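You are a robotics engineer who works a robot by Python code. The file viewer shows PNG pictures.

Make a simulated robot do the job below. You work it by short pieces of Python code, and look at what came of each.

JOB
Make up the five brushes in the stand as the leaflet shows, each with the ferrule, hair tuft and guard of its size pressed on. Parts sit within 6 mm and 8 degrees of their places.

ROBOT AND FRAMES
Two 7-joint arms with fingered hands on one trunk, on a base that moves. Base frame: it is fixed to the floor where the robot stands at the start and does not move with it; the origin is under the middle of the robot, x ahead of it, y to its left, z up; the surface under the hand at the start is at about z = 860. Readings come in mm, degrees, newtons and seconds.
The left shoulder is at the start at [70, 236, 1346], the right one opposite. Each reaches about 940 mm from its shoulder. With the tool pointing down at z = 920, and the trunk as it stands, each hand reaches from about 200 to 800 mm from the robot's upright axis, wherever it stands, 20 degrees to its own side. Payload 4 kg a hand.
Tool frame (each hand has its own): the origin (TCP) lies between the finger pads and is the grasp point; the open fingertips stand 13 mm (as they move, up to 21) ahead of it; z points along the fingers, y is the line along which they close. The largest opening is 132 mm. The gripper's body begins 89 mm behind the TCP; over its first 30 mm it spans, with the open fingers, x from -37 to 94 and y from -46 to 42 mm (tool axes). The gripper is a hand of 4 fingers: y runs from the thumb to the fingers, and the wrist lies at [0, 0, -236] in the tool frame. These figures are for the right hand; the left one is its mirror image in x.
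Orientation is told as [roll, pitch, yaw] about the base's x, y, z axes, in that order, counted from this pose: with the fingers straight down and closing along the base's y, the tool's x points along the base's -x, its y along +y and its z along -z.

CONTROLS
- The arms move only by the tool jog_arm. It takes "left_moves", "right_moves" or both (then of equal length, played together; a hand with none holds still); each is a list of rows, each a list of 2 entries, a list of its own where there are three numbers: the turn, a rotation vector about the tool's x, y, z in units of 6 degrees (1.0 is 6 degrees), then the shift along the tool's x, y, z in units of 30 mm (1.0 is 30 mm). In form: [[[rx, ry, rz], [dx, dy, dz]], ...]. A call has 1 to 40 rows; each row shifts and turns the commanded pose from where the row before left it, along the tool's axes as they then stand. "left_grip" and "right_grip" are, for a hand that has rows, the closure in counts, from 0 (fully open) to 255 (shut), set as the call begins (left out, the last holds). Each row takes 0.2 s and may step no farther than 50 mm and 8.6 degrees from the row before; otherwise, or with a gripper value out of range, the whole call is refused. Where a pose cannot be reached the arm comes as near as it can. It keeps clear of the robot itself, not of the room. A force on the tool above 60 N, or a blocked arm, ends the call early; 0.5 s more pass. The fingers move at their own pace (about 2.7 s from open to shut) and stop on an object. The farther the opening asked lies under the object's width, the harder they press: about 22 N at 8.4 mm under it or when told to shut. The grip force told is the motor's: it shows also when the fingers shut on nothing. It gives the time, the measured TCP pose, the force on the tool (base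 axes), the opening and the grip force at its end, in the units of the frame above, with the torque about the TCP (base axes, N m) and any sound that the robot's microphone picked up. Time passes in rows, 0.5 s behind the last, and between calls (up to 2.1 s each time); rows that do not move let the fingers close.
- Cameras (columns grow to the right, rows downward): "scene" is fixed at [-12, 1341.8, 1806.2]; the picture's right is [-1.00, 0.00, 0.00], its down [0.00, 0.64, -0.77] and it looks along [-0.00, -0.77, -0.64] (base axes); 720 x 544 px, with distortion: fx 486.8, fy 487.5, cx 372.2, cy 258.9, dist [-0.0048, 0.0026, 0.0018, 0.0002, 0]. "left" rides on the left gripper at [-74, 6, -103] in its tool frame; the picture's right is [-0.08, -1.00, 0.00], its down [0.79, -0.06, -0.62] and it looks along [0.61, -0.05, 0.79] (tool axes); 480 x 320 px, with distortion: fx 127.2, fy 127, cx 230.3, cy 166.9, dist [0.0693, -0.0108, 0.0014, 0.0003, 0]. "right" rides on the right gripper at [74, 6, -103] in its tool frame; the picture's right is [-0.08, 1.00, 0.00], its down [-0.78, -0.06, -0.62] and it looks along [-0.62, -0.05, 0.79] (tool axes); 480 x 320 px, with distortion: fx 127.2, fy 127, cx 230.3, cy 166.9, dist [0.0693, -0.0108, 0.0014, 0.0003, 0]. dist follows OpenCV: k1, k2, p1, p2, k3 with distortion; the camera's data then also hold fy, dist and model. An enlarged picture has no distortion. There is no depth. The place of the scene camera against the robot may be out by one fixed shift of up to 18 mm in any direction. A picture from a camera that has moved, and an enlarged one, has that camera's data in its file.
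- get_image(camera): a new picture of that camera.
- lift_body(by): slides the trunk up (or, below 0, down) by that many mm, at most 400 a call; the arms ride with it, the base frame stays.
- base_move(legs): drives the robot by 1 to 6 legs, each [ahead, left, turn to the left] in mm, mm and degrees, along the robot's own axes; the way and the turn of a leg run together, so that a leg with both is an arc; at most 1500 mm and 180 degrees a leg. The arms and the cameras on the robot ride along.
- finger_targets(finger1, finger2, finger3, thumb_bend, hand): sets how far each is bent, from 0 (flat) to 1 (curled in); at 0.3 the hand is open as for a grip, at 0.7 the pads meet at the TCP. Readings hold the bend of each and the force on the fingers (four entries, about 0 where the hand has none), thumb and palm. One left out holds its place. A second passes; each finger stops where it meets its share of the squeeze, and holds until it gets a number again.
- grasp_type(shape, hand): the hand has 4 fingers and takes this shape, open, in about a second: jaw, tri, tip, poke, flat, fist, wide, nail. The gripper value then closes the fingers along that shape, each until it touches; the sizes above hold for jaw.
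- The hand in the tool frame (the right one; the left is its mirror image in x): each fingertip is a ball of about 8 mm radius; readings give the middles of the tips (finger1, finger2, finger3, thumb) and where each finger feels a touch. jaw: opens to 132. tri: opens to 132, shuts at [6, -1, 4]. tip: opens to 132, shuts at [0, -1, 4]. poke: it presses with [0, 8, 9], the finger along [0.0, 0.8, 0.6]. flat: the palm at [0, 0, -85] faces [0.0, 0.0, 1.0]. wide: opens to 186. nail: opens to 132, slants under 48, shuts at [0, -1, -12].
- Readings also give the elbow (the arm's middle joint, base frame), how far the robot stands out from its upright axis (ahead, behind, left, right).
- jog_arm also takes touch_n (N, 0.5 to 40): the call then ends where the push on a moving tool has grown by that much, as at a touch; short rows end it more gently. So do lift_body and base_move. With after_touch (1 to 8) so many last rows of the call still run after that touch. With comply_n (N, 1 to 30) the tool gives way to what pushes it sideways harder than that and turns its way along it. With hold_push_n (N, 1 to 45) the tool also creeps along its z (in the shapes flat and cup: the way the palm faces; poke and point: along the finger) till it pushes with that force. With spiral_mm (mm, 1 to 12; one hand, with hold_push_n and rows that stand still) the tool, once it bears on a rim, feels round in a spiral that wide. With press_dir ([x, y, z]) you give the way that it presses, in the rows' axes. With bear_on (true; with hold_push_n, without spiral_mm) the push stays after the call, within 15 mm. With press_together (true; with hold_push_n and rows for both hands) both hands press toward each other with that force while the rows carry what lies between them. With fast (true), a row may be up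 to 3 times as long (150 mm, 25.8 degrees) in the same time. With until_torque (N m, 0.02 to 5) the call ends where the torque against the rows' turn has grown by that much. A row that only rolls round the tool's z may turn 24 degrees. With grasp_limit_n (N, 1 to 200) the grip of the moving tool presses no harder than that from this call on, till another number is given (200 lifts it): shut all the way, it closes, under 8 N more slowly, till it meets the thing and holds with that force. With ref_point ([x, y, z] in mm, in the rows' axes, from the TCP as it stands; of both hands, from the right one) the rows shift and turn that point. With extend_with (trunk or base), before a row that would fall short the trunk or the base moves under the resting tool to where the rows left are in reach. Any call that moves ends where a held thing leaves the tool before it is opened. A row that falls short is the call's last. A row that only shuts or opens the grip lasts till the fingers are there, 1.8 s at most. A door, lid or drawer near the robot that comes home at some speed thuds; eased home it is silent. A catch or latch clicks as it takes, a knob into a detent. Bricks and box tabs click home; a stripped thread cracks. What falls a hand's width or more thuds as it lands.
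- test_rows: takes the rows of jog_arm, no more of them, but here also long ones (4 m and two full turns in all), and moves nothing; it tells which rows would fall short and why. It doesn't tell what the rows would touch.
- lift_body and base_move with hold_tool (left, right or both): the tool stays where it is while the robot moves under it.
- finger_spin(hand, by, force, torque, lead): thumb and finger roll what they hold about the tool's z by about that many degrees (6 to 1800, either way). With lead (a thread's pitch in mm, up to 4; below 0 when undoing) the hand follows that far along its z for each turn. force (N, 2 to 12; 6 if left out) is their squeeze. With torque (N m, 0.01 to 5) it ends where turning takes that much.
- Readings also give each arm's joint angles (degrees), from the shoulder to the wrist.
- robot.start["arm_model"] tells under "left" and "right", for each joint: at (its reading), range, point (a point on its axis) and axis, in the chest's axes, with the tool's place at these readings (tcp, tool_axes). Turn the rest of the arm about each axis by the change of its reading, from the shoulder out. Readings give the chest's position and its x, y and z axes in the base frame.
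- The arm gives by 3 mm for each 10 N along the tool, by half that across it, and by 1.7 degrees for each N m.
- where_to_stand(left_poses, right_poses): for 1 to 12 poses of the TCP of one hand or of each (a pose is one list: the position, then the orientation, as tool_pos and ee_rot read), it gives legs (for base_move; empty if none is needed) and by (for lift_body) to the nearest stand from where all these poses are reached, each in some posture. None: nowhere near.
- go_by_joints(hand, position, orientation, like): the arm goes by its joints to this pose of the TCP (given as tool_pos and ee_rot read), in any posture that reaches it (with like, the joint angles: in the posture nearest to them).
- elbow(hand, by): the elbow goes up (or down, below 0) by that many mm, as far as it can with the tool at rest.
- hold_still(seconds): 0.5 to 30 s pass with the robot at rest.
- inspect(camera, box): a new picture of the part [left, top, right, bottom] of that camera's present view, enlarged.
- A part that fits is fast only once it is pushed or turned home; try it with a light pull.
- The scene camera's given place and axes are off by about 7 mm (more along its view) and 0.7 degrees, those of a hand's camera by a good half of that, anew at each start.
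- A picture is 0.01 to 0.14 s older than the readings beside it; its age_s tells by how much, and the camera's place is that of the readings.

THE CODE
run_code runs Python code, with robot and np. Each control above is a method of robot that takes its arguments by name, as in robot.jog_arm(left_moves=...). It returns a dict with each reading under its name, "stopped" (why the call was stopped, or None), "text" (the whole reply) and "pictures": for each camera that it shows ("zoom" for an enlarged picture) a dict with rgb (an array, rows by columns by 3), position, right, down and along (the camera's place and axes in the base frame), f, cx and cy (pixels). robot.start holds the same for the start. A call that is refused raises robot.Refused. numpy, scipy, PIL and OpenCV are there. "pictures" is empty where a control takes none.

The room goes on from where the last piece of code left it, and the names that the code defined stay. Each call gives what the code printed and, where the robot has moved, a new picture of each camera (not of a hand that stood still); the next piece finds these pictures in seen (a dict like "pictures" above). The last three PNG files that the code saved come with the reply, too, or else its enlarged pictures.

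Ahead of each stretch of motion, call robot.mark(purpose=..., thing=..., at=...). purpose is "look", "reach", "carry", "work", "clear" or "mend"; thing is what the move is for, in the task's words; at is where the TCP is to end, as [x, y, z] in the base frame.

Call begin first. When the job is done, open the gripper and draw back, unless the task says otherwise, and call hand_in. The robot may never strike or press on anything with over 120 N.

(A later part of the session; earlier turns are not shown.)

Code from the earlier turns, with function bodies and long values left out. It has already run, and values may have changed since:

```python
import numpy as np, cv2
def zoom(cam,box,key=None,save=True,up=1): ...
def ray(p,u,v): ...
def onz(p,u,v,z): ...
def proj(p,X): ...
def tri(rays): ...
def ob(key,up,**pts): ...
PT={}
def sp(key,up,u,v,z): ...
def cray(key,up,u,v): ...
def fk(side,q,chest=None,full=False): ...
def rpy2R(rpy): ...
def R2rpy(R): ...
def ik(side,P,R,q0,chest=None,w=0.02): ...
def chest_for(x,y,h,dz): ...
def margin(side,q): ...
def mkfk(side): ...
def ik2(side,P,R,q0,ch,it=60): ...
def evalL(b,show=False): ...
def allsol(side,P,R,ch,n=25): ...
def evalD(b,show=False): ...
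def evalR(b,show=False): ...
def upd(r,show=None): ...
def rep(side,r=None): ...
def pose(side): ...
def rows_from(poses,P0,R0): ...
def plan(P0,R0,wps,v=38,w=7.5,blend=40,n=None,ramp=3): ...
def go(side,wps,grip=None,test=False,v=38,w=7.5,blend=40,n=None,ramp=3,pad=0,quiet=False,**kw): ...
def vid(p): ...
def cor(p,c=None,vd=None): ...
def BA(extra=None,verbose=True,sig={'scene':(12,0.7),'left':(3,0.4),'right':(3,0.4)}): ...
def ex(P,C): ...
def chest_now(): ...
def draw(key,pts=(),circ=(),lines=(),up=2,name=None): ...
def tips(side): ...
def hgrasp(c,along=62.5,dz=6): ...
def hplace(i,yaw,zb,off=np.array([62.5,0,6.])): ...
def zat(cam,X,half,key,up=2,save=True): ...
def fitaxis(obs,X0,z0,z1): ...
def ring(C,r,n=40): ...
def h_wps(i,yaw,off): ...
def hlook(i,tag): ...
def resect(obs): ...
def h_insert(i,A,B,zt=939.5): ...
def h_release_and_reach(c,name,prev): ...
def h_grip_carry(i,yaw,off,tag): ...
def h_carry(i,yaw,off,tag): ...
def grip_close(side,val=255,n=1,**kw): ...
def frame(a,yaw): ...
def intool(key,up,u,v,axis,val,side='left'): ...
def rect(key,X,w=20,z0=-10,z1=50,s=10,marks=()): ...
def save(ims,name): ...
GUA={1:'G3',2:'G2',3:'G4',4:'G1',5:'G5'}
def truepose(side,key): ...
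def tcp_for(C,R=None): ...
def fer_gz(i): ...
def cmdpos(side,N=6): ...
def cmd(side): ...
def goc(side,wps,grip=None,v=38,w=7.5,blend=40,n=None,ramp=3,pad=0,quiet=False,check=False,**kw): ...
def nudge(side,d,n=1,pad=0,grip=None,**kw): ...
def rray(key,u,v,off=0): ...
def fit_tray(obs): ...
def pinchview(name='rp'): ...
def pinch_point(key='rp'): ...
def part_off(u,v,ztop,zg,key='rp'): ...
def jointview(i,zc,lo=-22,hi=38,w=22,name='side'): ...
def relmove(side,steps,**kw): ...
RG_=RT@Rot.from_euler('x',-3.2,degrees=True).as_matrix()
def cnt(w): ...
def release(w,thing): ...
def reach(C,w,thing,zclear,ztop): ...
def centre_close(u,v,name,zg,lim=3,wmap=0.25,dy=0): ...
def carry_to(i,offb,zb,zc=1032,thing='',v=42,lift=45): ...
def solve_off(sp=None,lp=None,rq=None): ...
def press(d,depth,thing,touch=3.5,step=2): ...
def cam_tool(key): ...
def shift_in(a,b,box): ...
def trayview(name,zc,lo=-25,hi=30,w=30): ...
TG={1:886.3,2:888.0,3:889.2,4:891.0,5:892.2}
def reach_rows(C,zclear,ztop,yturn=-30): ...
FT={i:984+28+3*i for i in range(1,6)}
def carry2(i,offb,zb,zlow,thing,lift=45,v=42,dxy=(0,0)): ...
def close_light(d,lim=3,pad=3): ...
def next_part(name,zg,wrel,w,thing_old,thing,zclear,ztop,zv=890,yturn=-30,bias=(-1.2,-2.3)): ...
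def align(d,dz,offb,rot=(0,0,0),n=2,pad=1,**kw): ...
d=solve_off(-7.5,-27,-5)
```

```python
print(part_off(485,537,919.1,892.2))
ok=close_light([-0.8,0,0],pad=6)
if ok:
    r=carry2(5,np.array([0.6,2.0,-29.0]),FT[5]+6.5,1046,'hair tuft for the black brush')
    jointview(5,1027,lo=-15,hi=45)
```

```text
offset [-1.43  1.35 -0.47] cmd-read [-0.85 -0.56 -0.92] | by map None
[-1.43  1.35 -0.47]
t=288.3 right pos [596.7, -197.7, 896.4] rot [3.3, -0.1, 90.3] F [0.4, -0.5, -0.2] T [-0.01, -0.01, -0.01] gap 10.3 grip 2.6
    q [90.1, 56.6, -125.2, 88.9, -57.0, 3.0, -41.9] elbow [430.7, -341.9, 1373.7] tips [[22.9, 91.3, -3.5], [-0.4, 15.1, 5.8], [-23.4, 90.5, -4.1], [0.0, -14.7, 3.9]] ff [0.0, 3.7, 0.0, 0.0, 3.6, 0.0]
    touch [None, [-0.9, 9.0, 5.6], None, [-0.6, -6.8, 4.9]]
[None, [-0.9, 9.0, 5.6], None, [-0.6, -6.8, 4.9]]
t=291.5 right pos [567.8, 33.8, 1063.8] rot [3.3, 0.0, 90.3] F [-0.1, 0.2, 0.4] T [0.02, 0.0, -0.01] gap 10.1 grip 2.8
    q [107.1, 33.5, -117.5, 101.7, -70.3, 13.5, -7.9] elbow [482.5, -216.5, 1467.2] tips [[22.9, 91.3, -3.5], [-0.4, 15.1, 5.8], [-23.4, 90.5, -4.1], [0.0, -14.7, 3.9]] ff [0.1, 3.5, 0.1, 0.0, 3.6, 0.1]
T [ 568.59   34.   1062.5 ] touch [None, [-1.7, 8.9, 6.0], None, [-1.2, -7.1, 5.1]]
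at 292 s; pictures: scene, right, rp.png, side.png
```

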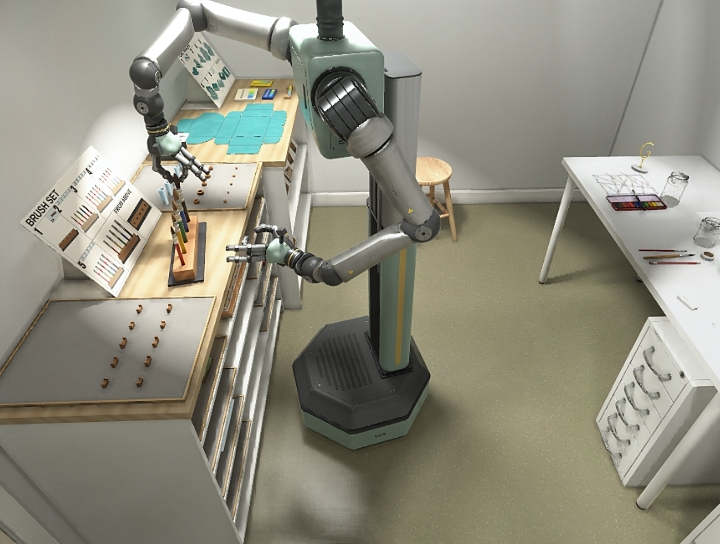

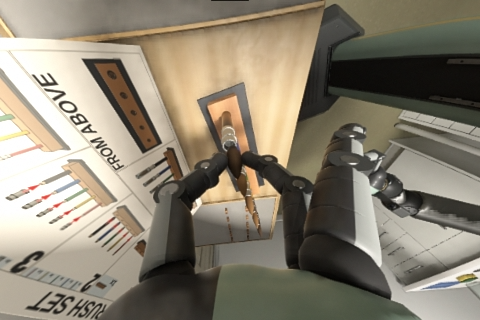

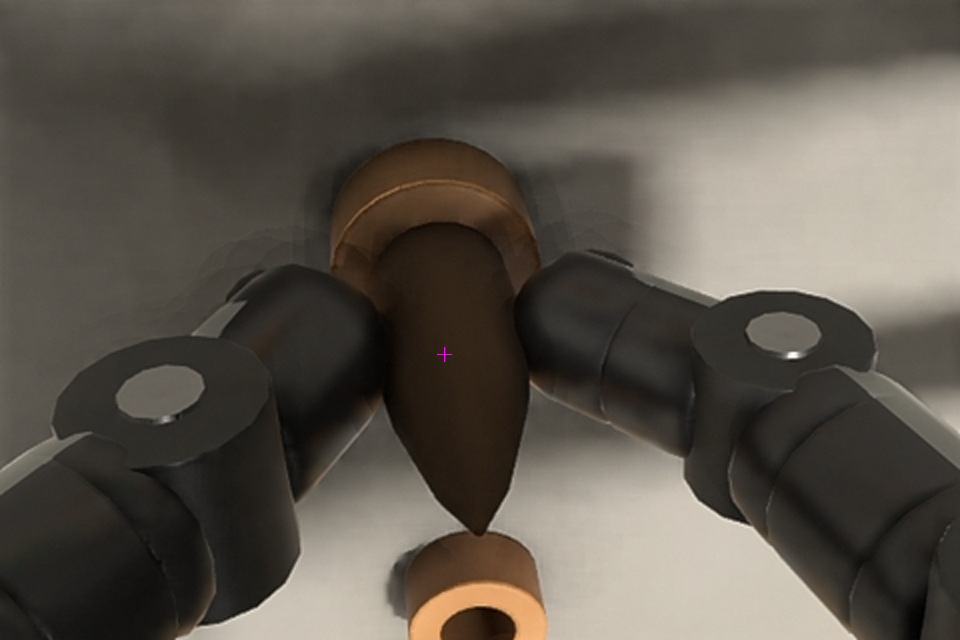

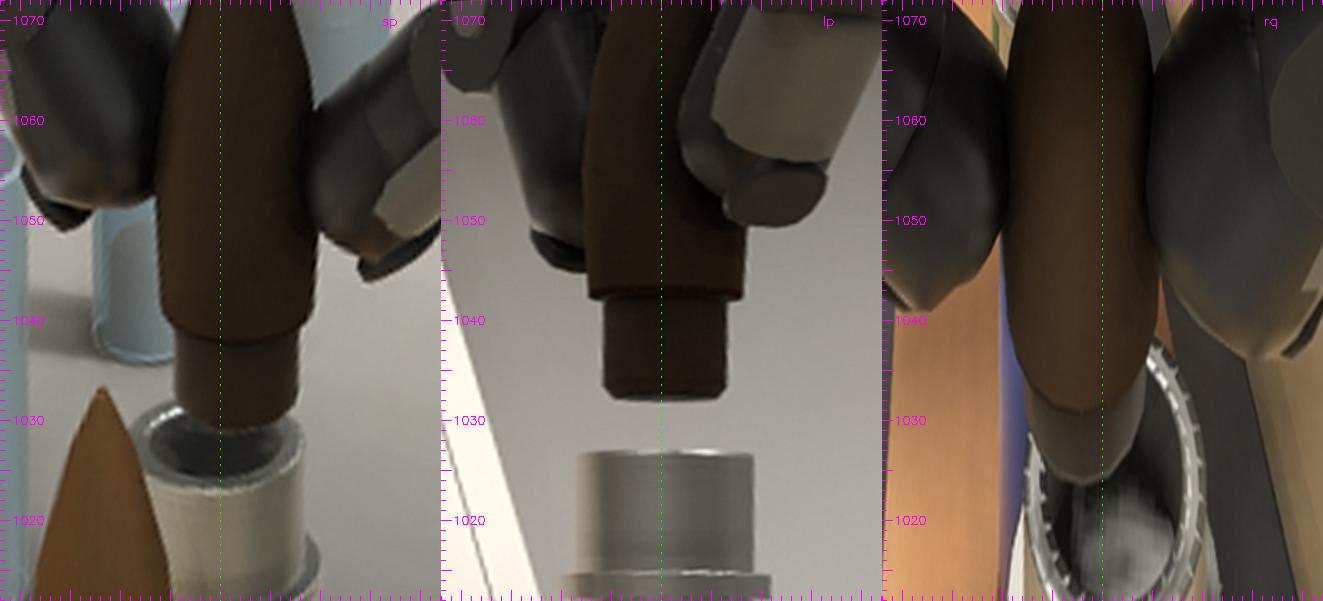

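```python
d=solve_off(20,-0.5,-29)
robot.mark(purpose='carry',thing='hair tuft for the black brush',at=(cmd('right')[0]+d+[0,0,-3.5]).tolist())
r=relmove('right',[d*0.75+[0,0,-1.5],[0,0,-1.5],[0,0,0]]);jointview(5,1027,lo=-15,hi=45)
```

```text
part off by [-2.97  1.82] res [-0.03  0.01 -0.02]
t=292.6 right pos [568.7, 33.2, 1059.8] rot [3.2, 0.0, 90.3] F [-0.1, 0.3, 0.4] T [0.03, 0.02, 0.06] gap 10.1 grip 3.3
    q [106.7, 33.6, -117.7, 101.2, -70.0, 13.2, -8.4] elbow [482.5, -215.6, 1464.0] tips [[22.9, 91.3, -3.5], [-0.4, 15.1, 5.8], [-23.4, 90.5, -4.1], [0.0, -14.7, 3.9]] ff [0.0, 3.4, 0.1, 0.0, 3.5, 0.0]
    touch [None, [-1.1, 8.8, 6.3], None, [-1.4, -6.4, 5.6]] meanF None []
at 293 s; pictures: scene, right, side.png
```

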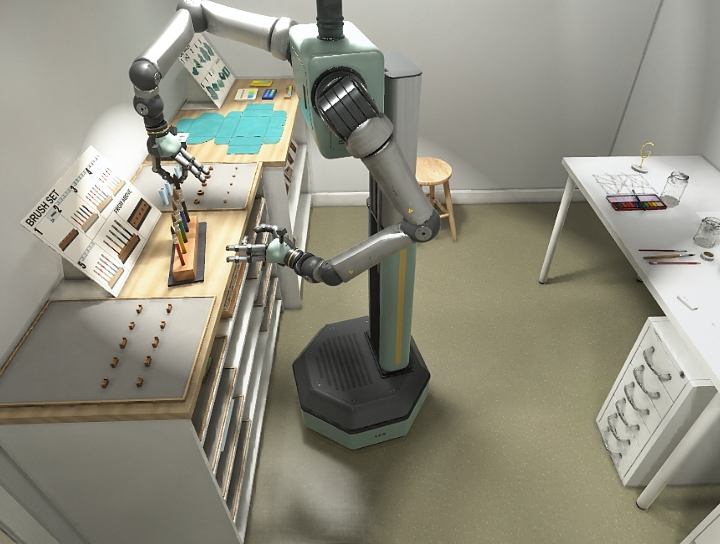

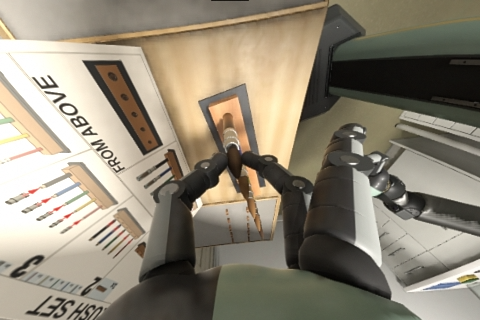

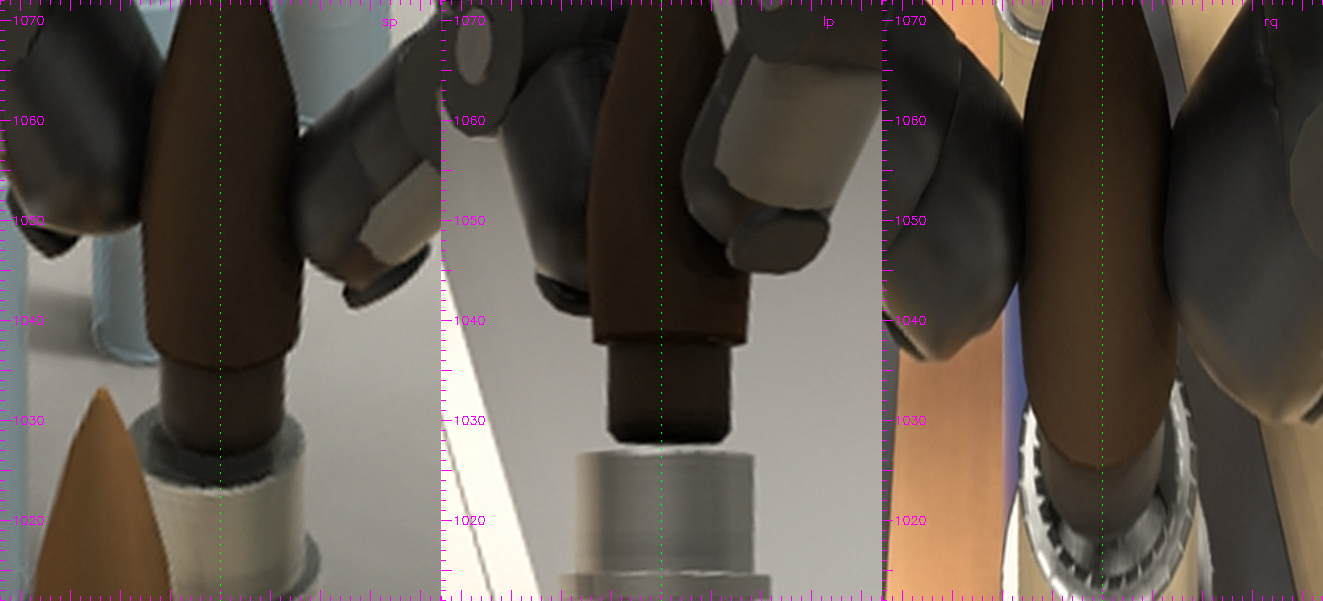

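```python
r=press(np.array([0.6,0,-1.0]),9.5,'hair tuft for the black brush',touch=4.5,step=1.5);jointview(5,1027,lo=-15,hi=45)
ims=[]
for i in range(1,6):
    X=PT[GUA[i]].copy();X[2]=895
    zat('left',X,70,'lp',save=False);ims.append(rect('lp',X,14,-32,35))
save(ims,'guards')
```

```text
STOPPED: stopped in row 10 (right hand): the force on the tool changed by as much as was asked; the commanded pose now lies on the row's line, as far along as the tool got
t=295.1 right pos [571.7, 33.2, 1048.3] rot [3.3, 0.0, 90.3] F [0.2, -0.6, 1.3] T [0.02, 0.0, -0.01] gap 10.2 grip 2.9
    q [105.3, 33.3, -118.1, 100.2, -69.2, 12.3, -9.0] elbow [483.3, -213.9, 1461.6] tips [[22.9, 91.3, -3.5], [-0.4, 15.1, 5.8], [-23.4, 90.5, -4.1], [0.0, -14.7, 3.9]] ff [0.0, 4.1, 0.1, 0.0, 4.1, 0.0]
    touch [None, [-1.4, 8.8, 6.8], None, [-1.0, -7.3, 5.3]] meanF None ['heard: snap']
[ 571.44   33.14 1047.65]
at 295 s; pictures: scene, right, side.png, guards.png
```

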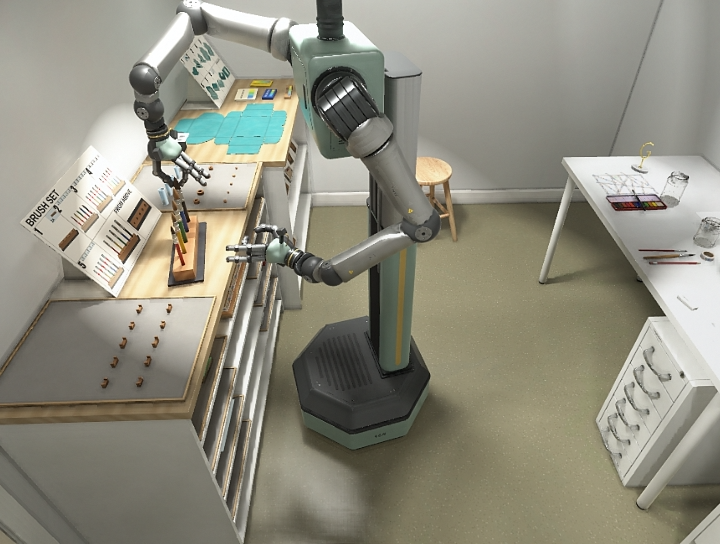

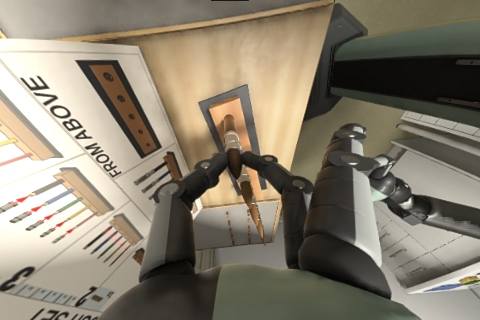

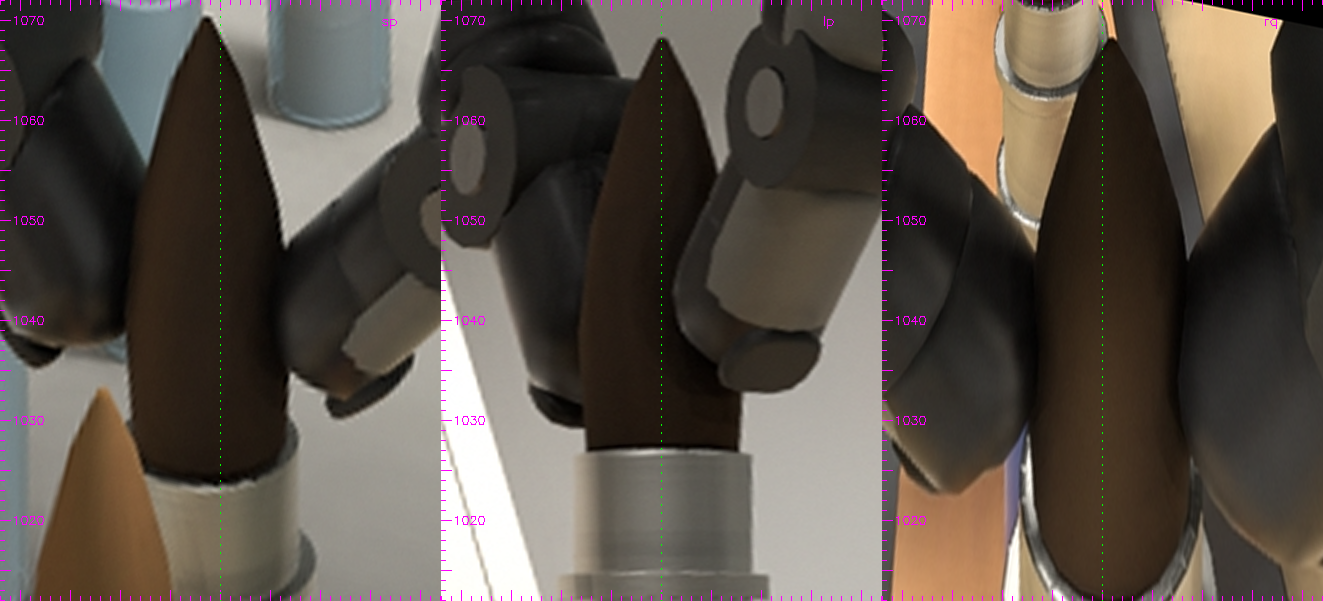

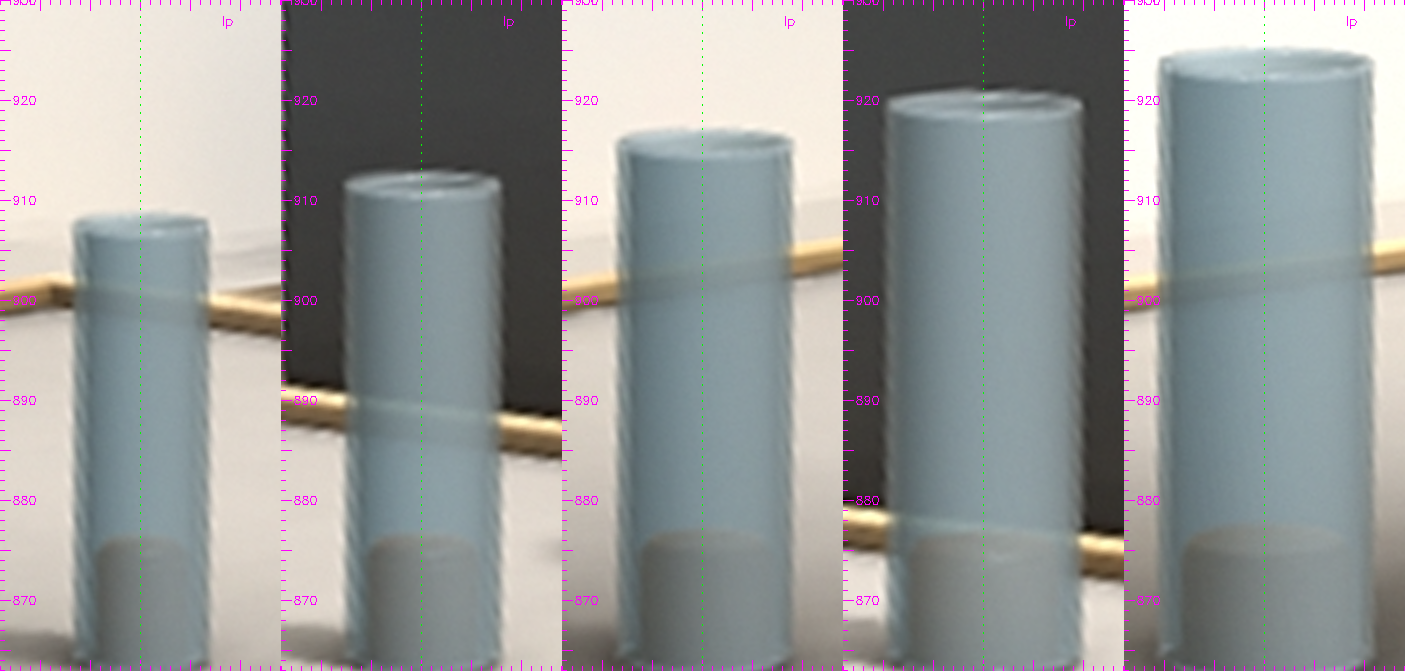

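```python
GG={i:889.0+2*i for i in range(1,6)};GD={i:11.6+2*i for i in range(1,6)};TIP={i:1034+7*i for i in range(1,6)}
r=next_part('G3',GG[1],31,29,'hair tuft for the black brush','guard for the red brush',1092,925,zv=892,bias=(-1.0,-2.3))
```

```text
t=301.0 right pos [702.3, -256.0, 896.7] rot [2.8, 0.0, 89.7] F [0.5, -0.1, 0.7] T [0.01, -0.02, 0.03] gap 29.8 grip 0.0
    q [83.8, 45.4, -123.0, 53.2, -58.6, 18.9, -60.1] elbow [464.5, -284.2, 1347.1] tips [[23.4, 102.2, -12.5], [0.3, 23.0, 4.7], [-23.4, 102.6, -12.4], [-0.2, -24.0, 4.9]] ff [0.0, 0.0, 0.0, 0.1, 0.0, 0.0]
[ 706.52 -254.15  895.38] [ 705.51 -255.43  897.32]
at 301 s; pictures: scene, right, rp.png, side.png
```

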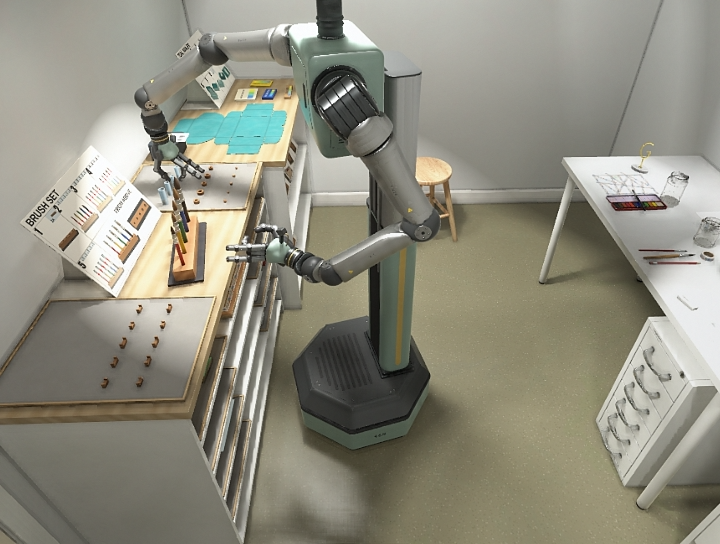

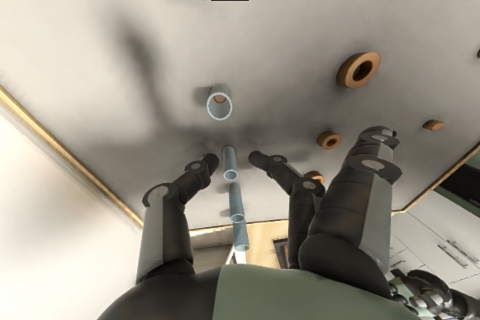

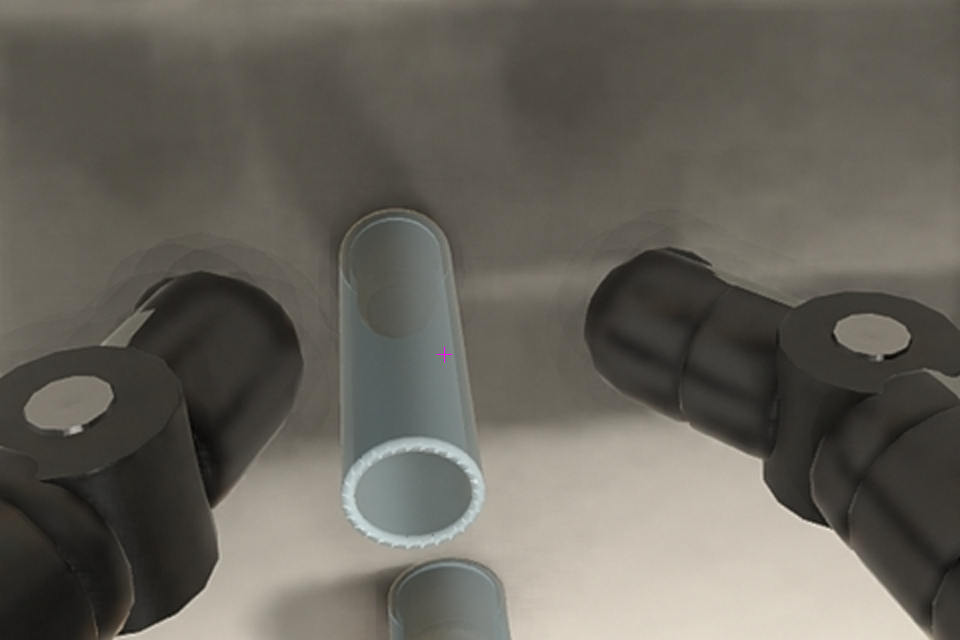

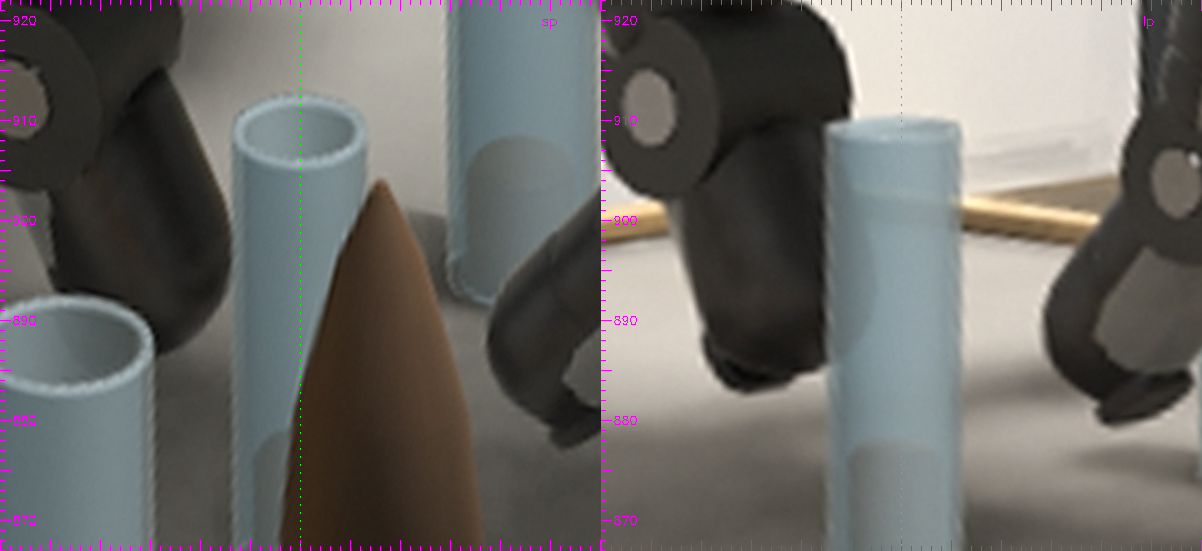

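```python
d=part_off(413,492,908.9,891)
r=nudge('right',[d[0]*0.95,2.6,0],n=1,pad=2,grip=cnt(21))
pinchview();trayview('G3',892)
```

```text
offset [ 4.45  4.29 -1.75] cmd-read [3.21 0.57 0.62] | by map None
t=302.0 right pos [707.4, -253.4, 897.6] rot [2.8, 0.1, 89.7] F [-0.5, -0.6, -0.2] T [-0.02, 0.02, 0.0] gap 24.0 grip 2.3
    q [83.6, 44.2, -123.2, 51.6, -58.8, 19.7, -60.3] elbow [466.1, -280.3, 1344.7] tips [[22.8, 99.3, -8.3], [-0.1, 19.4, 5.3], [-23.2, 100.2, -9.8], [-1.3, -21.1, 3.0]] ff [0.0, 0.1, 0.0, 0.0, 0.0, 0.0]
    touch None
at 302 s; pictures: scene, right, rp.png, side.png
```

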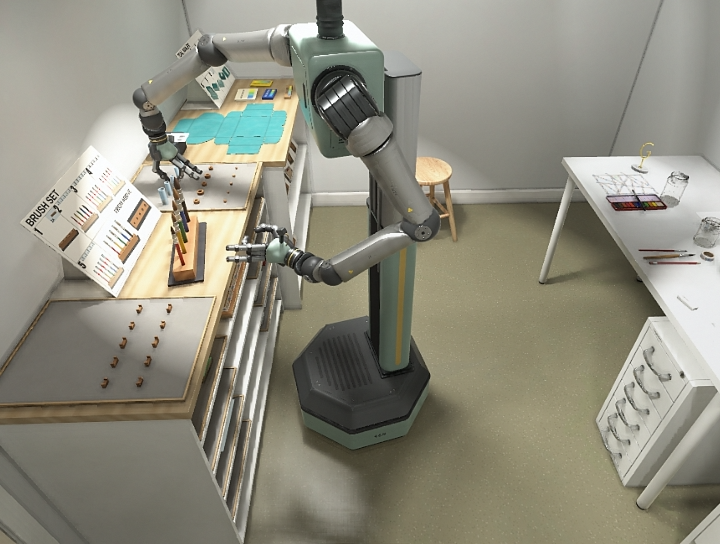

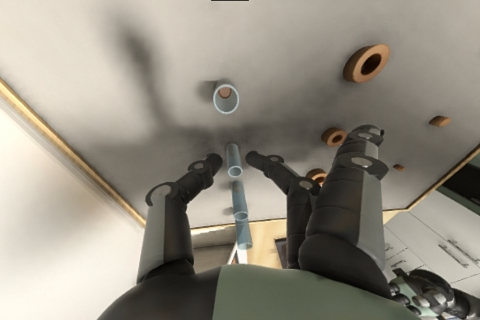

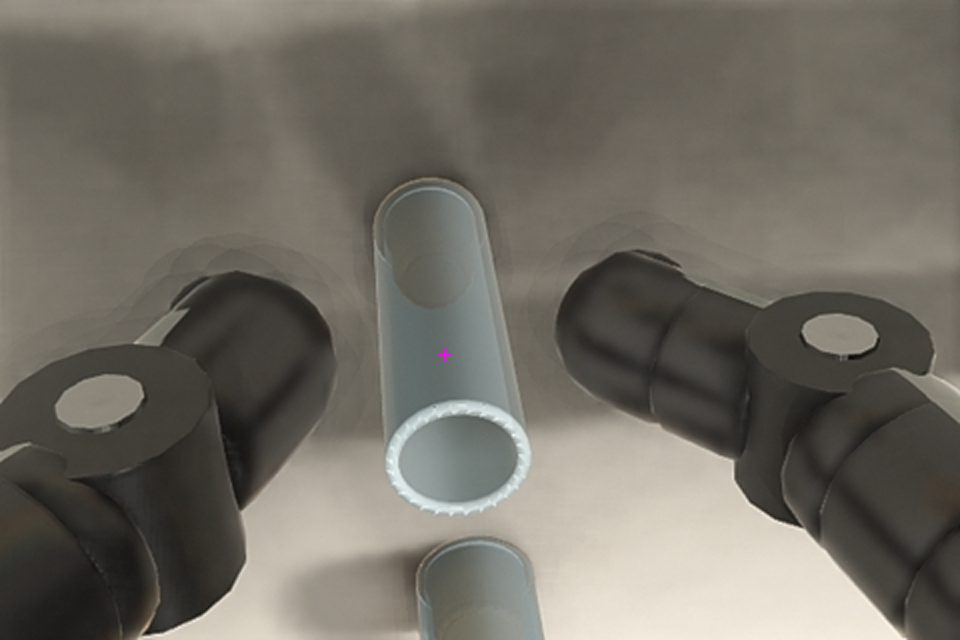

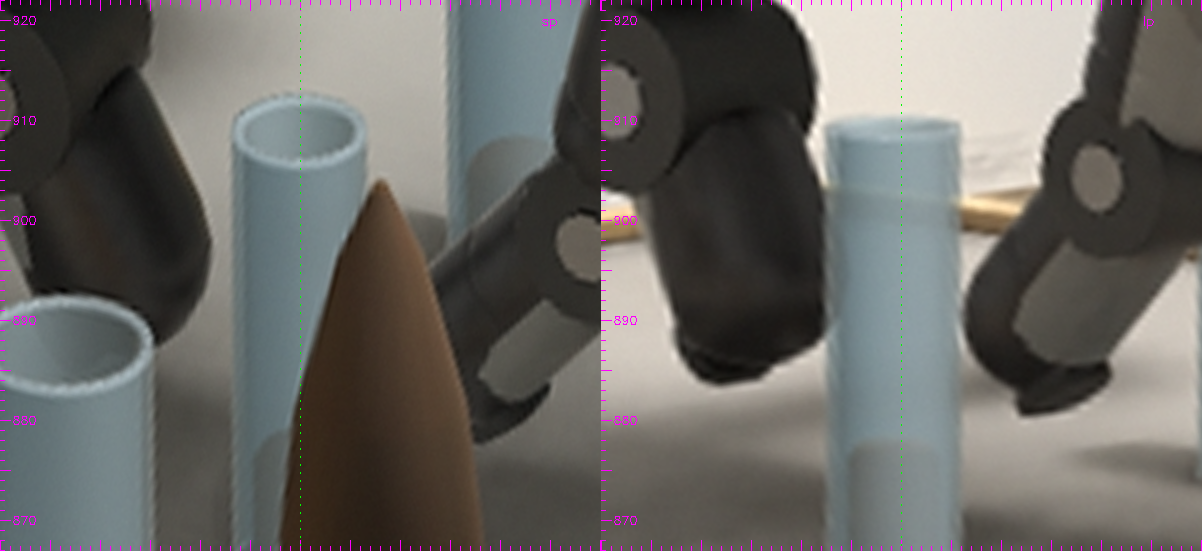

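```python
def carry3(i,offb,thing,zb=None,zlow=1084,dxy=(0,0)):
    Pc,R=cmd('right');K=PT['K%d'%i];zb=TIP[i]+5 if zb is None else zb
    T=np.array([K[0]+dxy[0],K[1]+dxy[1],zb])-offb;zt=zlow-offb[2]
    mid=np.array([(Pc[0]+T[0])/2-10,min(Pc[1]+200,-45),zt])
    wps=[(Pc+[0,0,85],RG_),(mid,RG_),(np.array([T[0]+2,T[1]-10,max(zt,T[2]+10)]),RG_),(T,RG_)]
    robot.mark(purpose='carry',thing=thing,at=T.tolist())
    r=goc('right',wps,v=42,blend=[22,45,16],ramp=4,check=True,pad=2);print('T',T,'touch',r.get('right_touch'));return r
ok=close_light([-0.3,0,0],lim=3.5,pad=4)
if ok:
    r=carry3(1,np.array([0.5,0.5,-30.5]),'guard for the red brush',dxy=(1,1.5))
    jointview(1,1040,lo=-30,hi=45)
```

```text
t=304.0 right pos [708.0, -253.5, 899.1] rot [2.8, 0.1, 89.7] F [0.2, -1.0, -0.3] T [-0.01, 0.01, -0.02] gap 8.0 grip 2.8
    q [83.7, 44.2, -123.2, 51.5, -58.9, 19.8, -60.4] elbow [466.9, -279.3, 1347.4] tips [[23.1, 91.6, -5.1], [0.4, 11.8, 5.3], [-23.7, 90.7, -3.2], [0.5, -13.7, 4.4]] ff [0.0, 3.3, 0.0, 0.0, 3.2, 0.0]
    touch [None, [-2.0, 6.7, 5.7], None, [-2.4, -6.4, 4.3]]
[None, [-2.0, 6.7, 5.7], None, [-2.4, -6.4, 4.3]]
at 304 s; pictures: scene, right, rp.png
```

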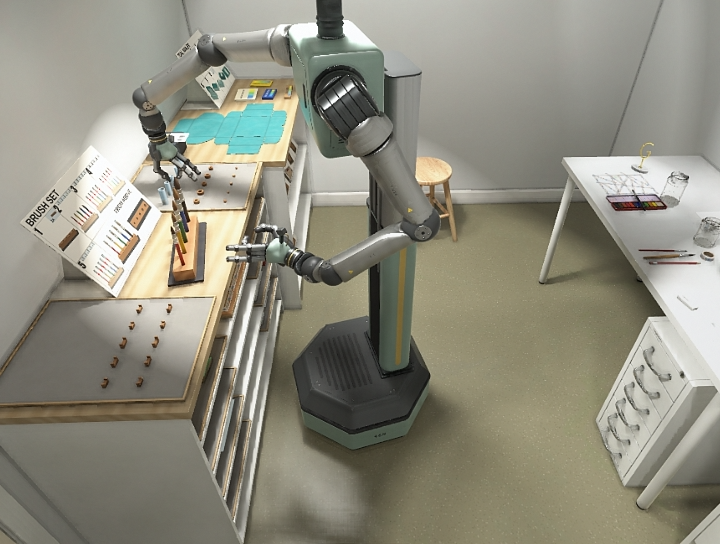

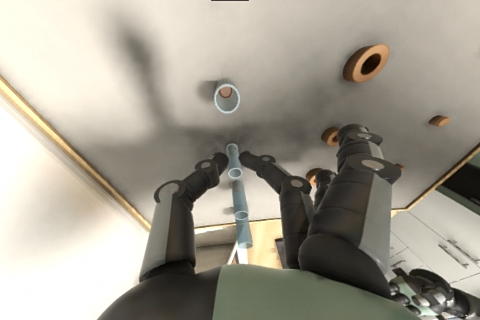

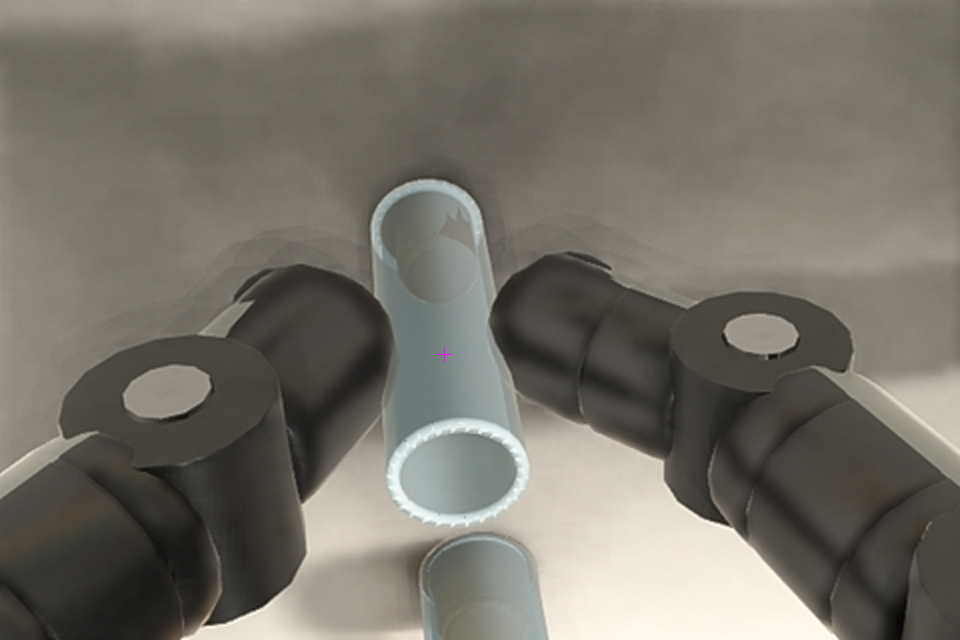

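```python
trayview('G3',892);print(part_off(458,472,908.9,891),pose('right')[0])
```

```text
offset [-0.02  2.97 -2.43] cmd-read [ 1.31  0.65 -1.83] | by map None
[-0.02  2.97 -2.43] [ 708.  -253.5  899.1]
at 304 s; pictures: scene, side.png
```

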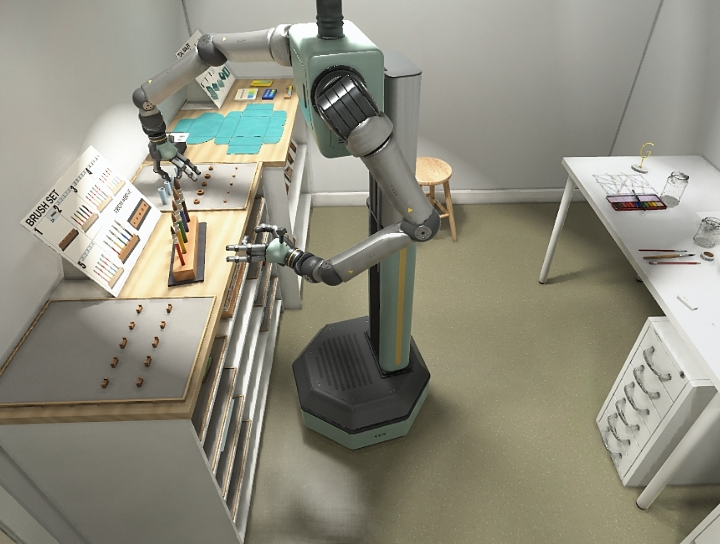

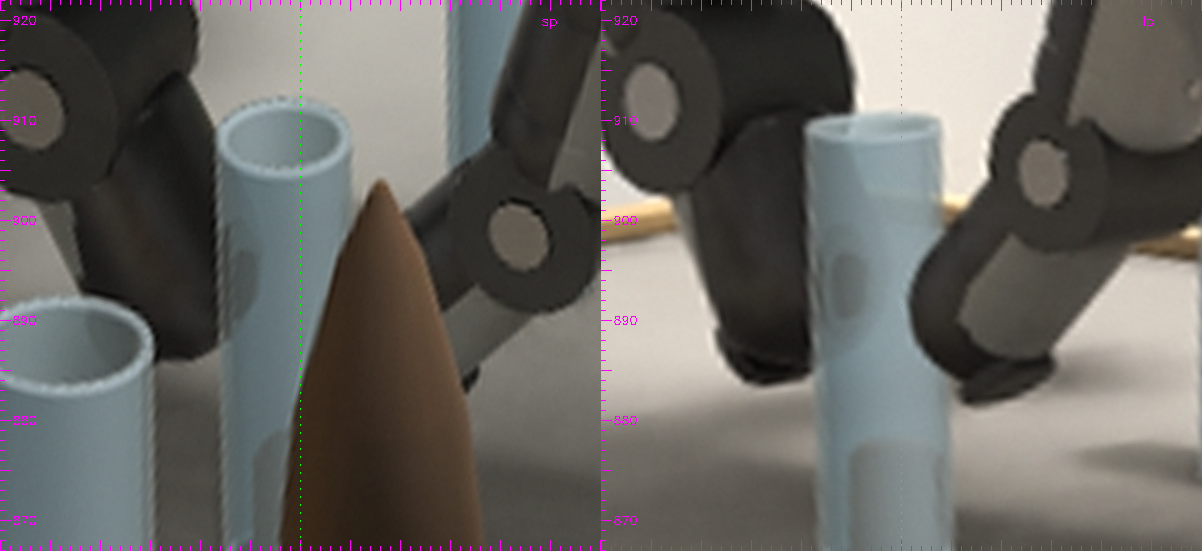

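```python
robot.mark(purpose='mend',thing='guard for the red brush',at=(cmd('right')[0]+[0.3,2.6,0]).tolist())
r=relmove('right',[[0,0,0],[0,0,0],[0.3,2.6,0],[0,0,0]],grip=cnt(19))
pinchview();trayview('G3',892);print(cmd('right')[0])
```

```text
t=306.3 right pos [708.0, -252.0, 898.1] rot [2.8, 0.1, 89.7] F [-0.1, -0.7, -0.2] T [0.02, 0.01, 0.0] gap 17.4 grip 0.0
    q [83.6, 43.9, -123.2, 51.2, -58.9, 19.9, -60.3] elbow [466.9, -276.8, 1349.5] tips [[24.0, 102.4, -12.1], [-0.4, 17.6, 6.2], [-23.3, 99.8, -10.0], [0.3, -19.7, 4.2]] ff [0.0, 0.0, 0.0, 0.1, 0.0, 0.0]
    touch None meanF None []
[ 709.88 -250.18  897.51]
at 306 s; pictures: scene, right, rp.png, side.png
```

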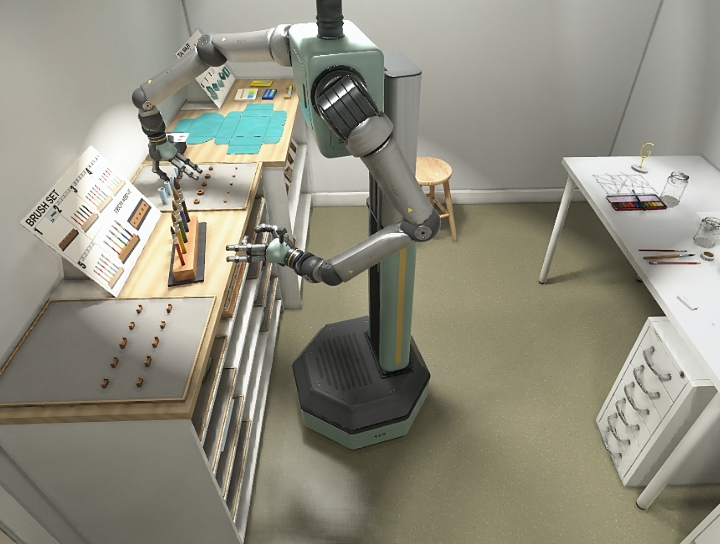

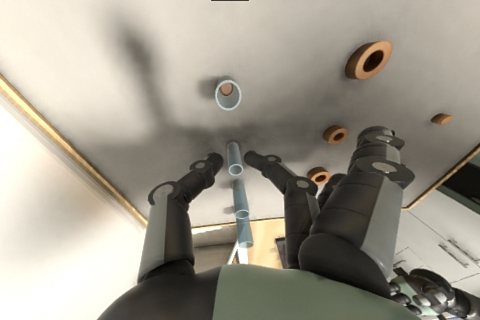

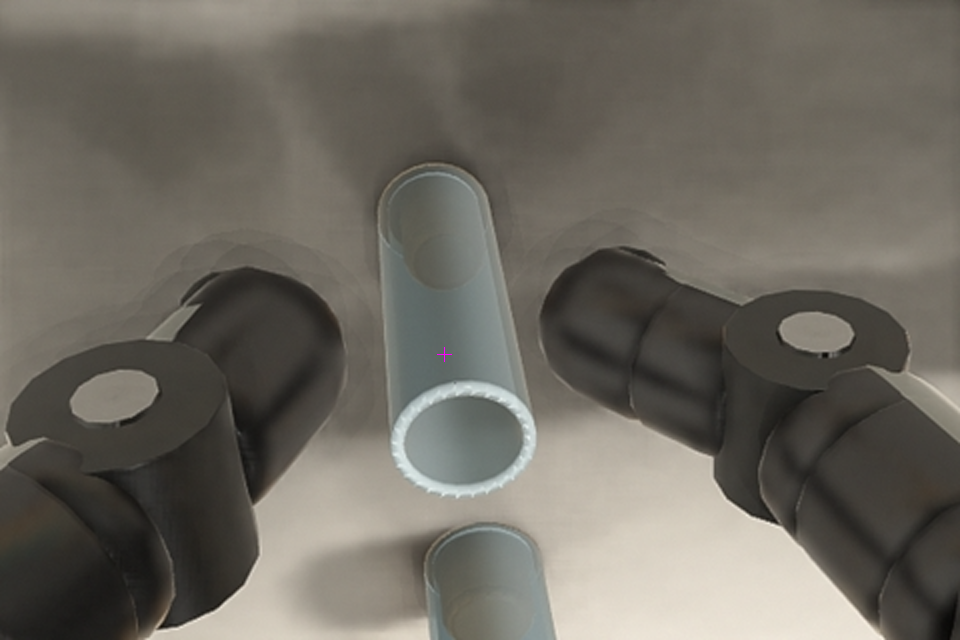

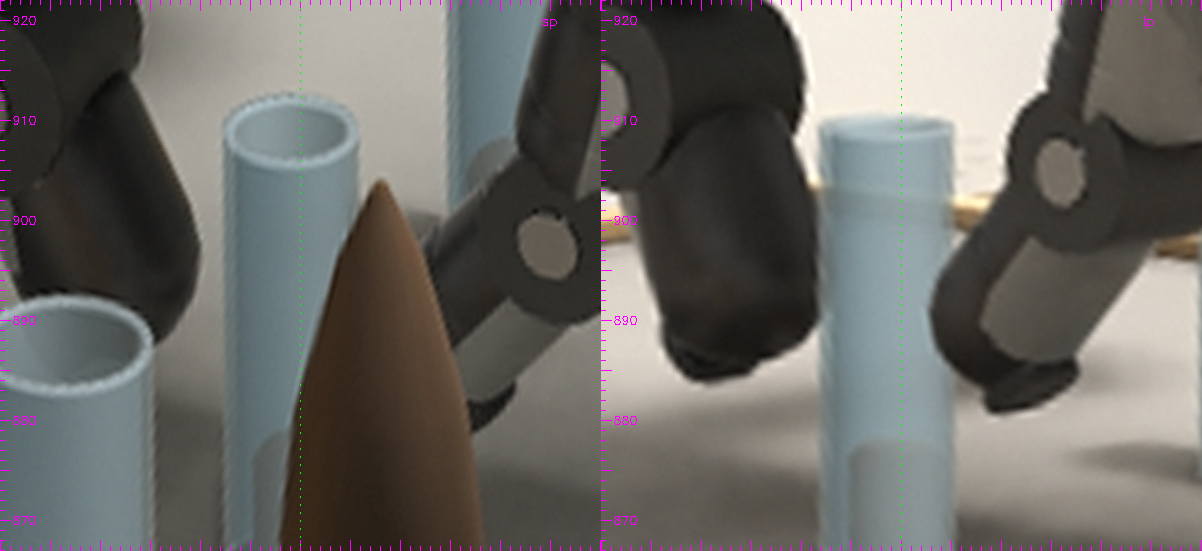

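```python
ok=close_light([0,0,0],lim=3,pad=4)
if ok:
    r=carry3(1,np.array([0.5,0.0,-31.0]),'guard for the red brush',dxy=(1,1.5))
    jointview(1,1040,lo=-30,hi=45)
```

```text
t=307.9 right pos [708.1, -251.9, 898.1] rot [2.8, 0.1, 89.7] F [-0.6, -0.8, -0.4] T [0.02, 0.01, 0.01] gap 6.9 grip 3.0
    q [83.6, 43.9, -123.2, 51.2, -58.9, 19.9, -60.3] elbow [466.9, -276.8, 1349.5] tips [[22.9, 90.8, -4.4], [-0.5, 12.2, 5.9], [-22.8, 91.9, -4.0], [-0.1, -14.7, 3.6]] ff [0.1, 3.3, 0.0, 0.0, 3.2, 0.1]
    touch [None, [1.9, 6.4, 6.1], None, [0.1, -6.5, 3.6]]
[None, [1.9, 6.4, 6.1], None, [0.1, -6.5, 3.6]]
t=313.0 right pos [524.5, 255.4, 1076.8] rot [3.3, 0.1, 89.8] F [1.3, 0.3, -0.5] T [-0.03, -0.01, 0.01] gap 6.9 grip 3.0
    q [105.3, 0.0, -114.1, 78.9, -68.8, 22.7, 5.6] elbow [468.1, -14.1, 1473.5] tips [[22.9, 90.8, -4.4], [-0.5, 12.2, 5.9], [-22.8, 91.9, -4.0], [-0.1, -14.7, 3.6]] ff [0.0, 3.0, 0.0, 0.0, 3.2, 0.0]
T [ 520.87  254.78 1077.  ] touch [None, [1.1, 5.9, 5.9], None, [-0.6, -6.0, 3.6]]
at 313 s; pictures: scene, right, rp.png, side.png
```

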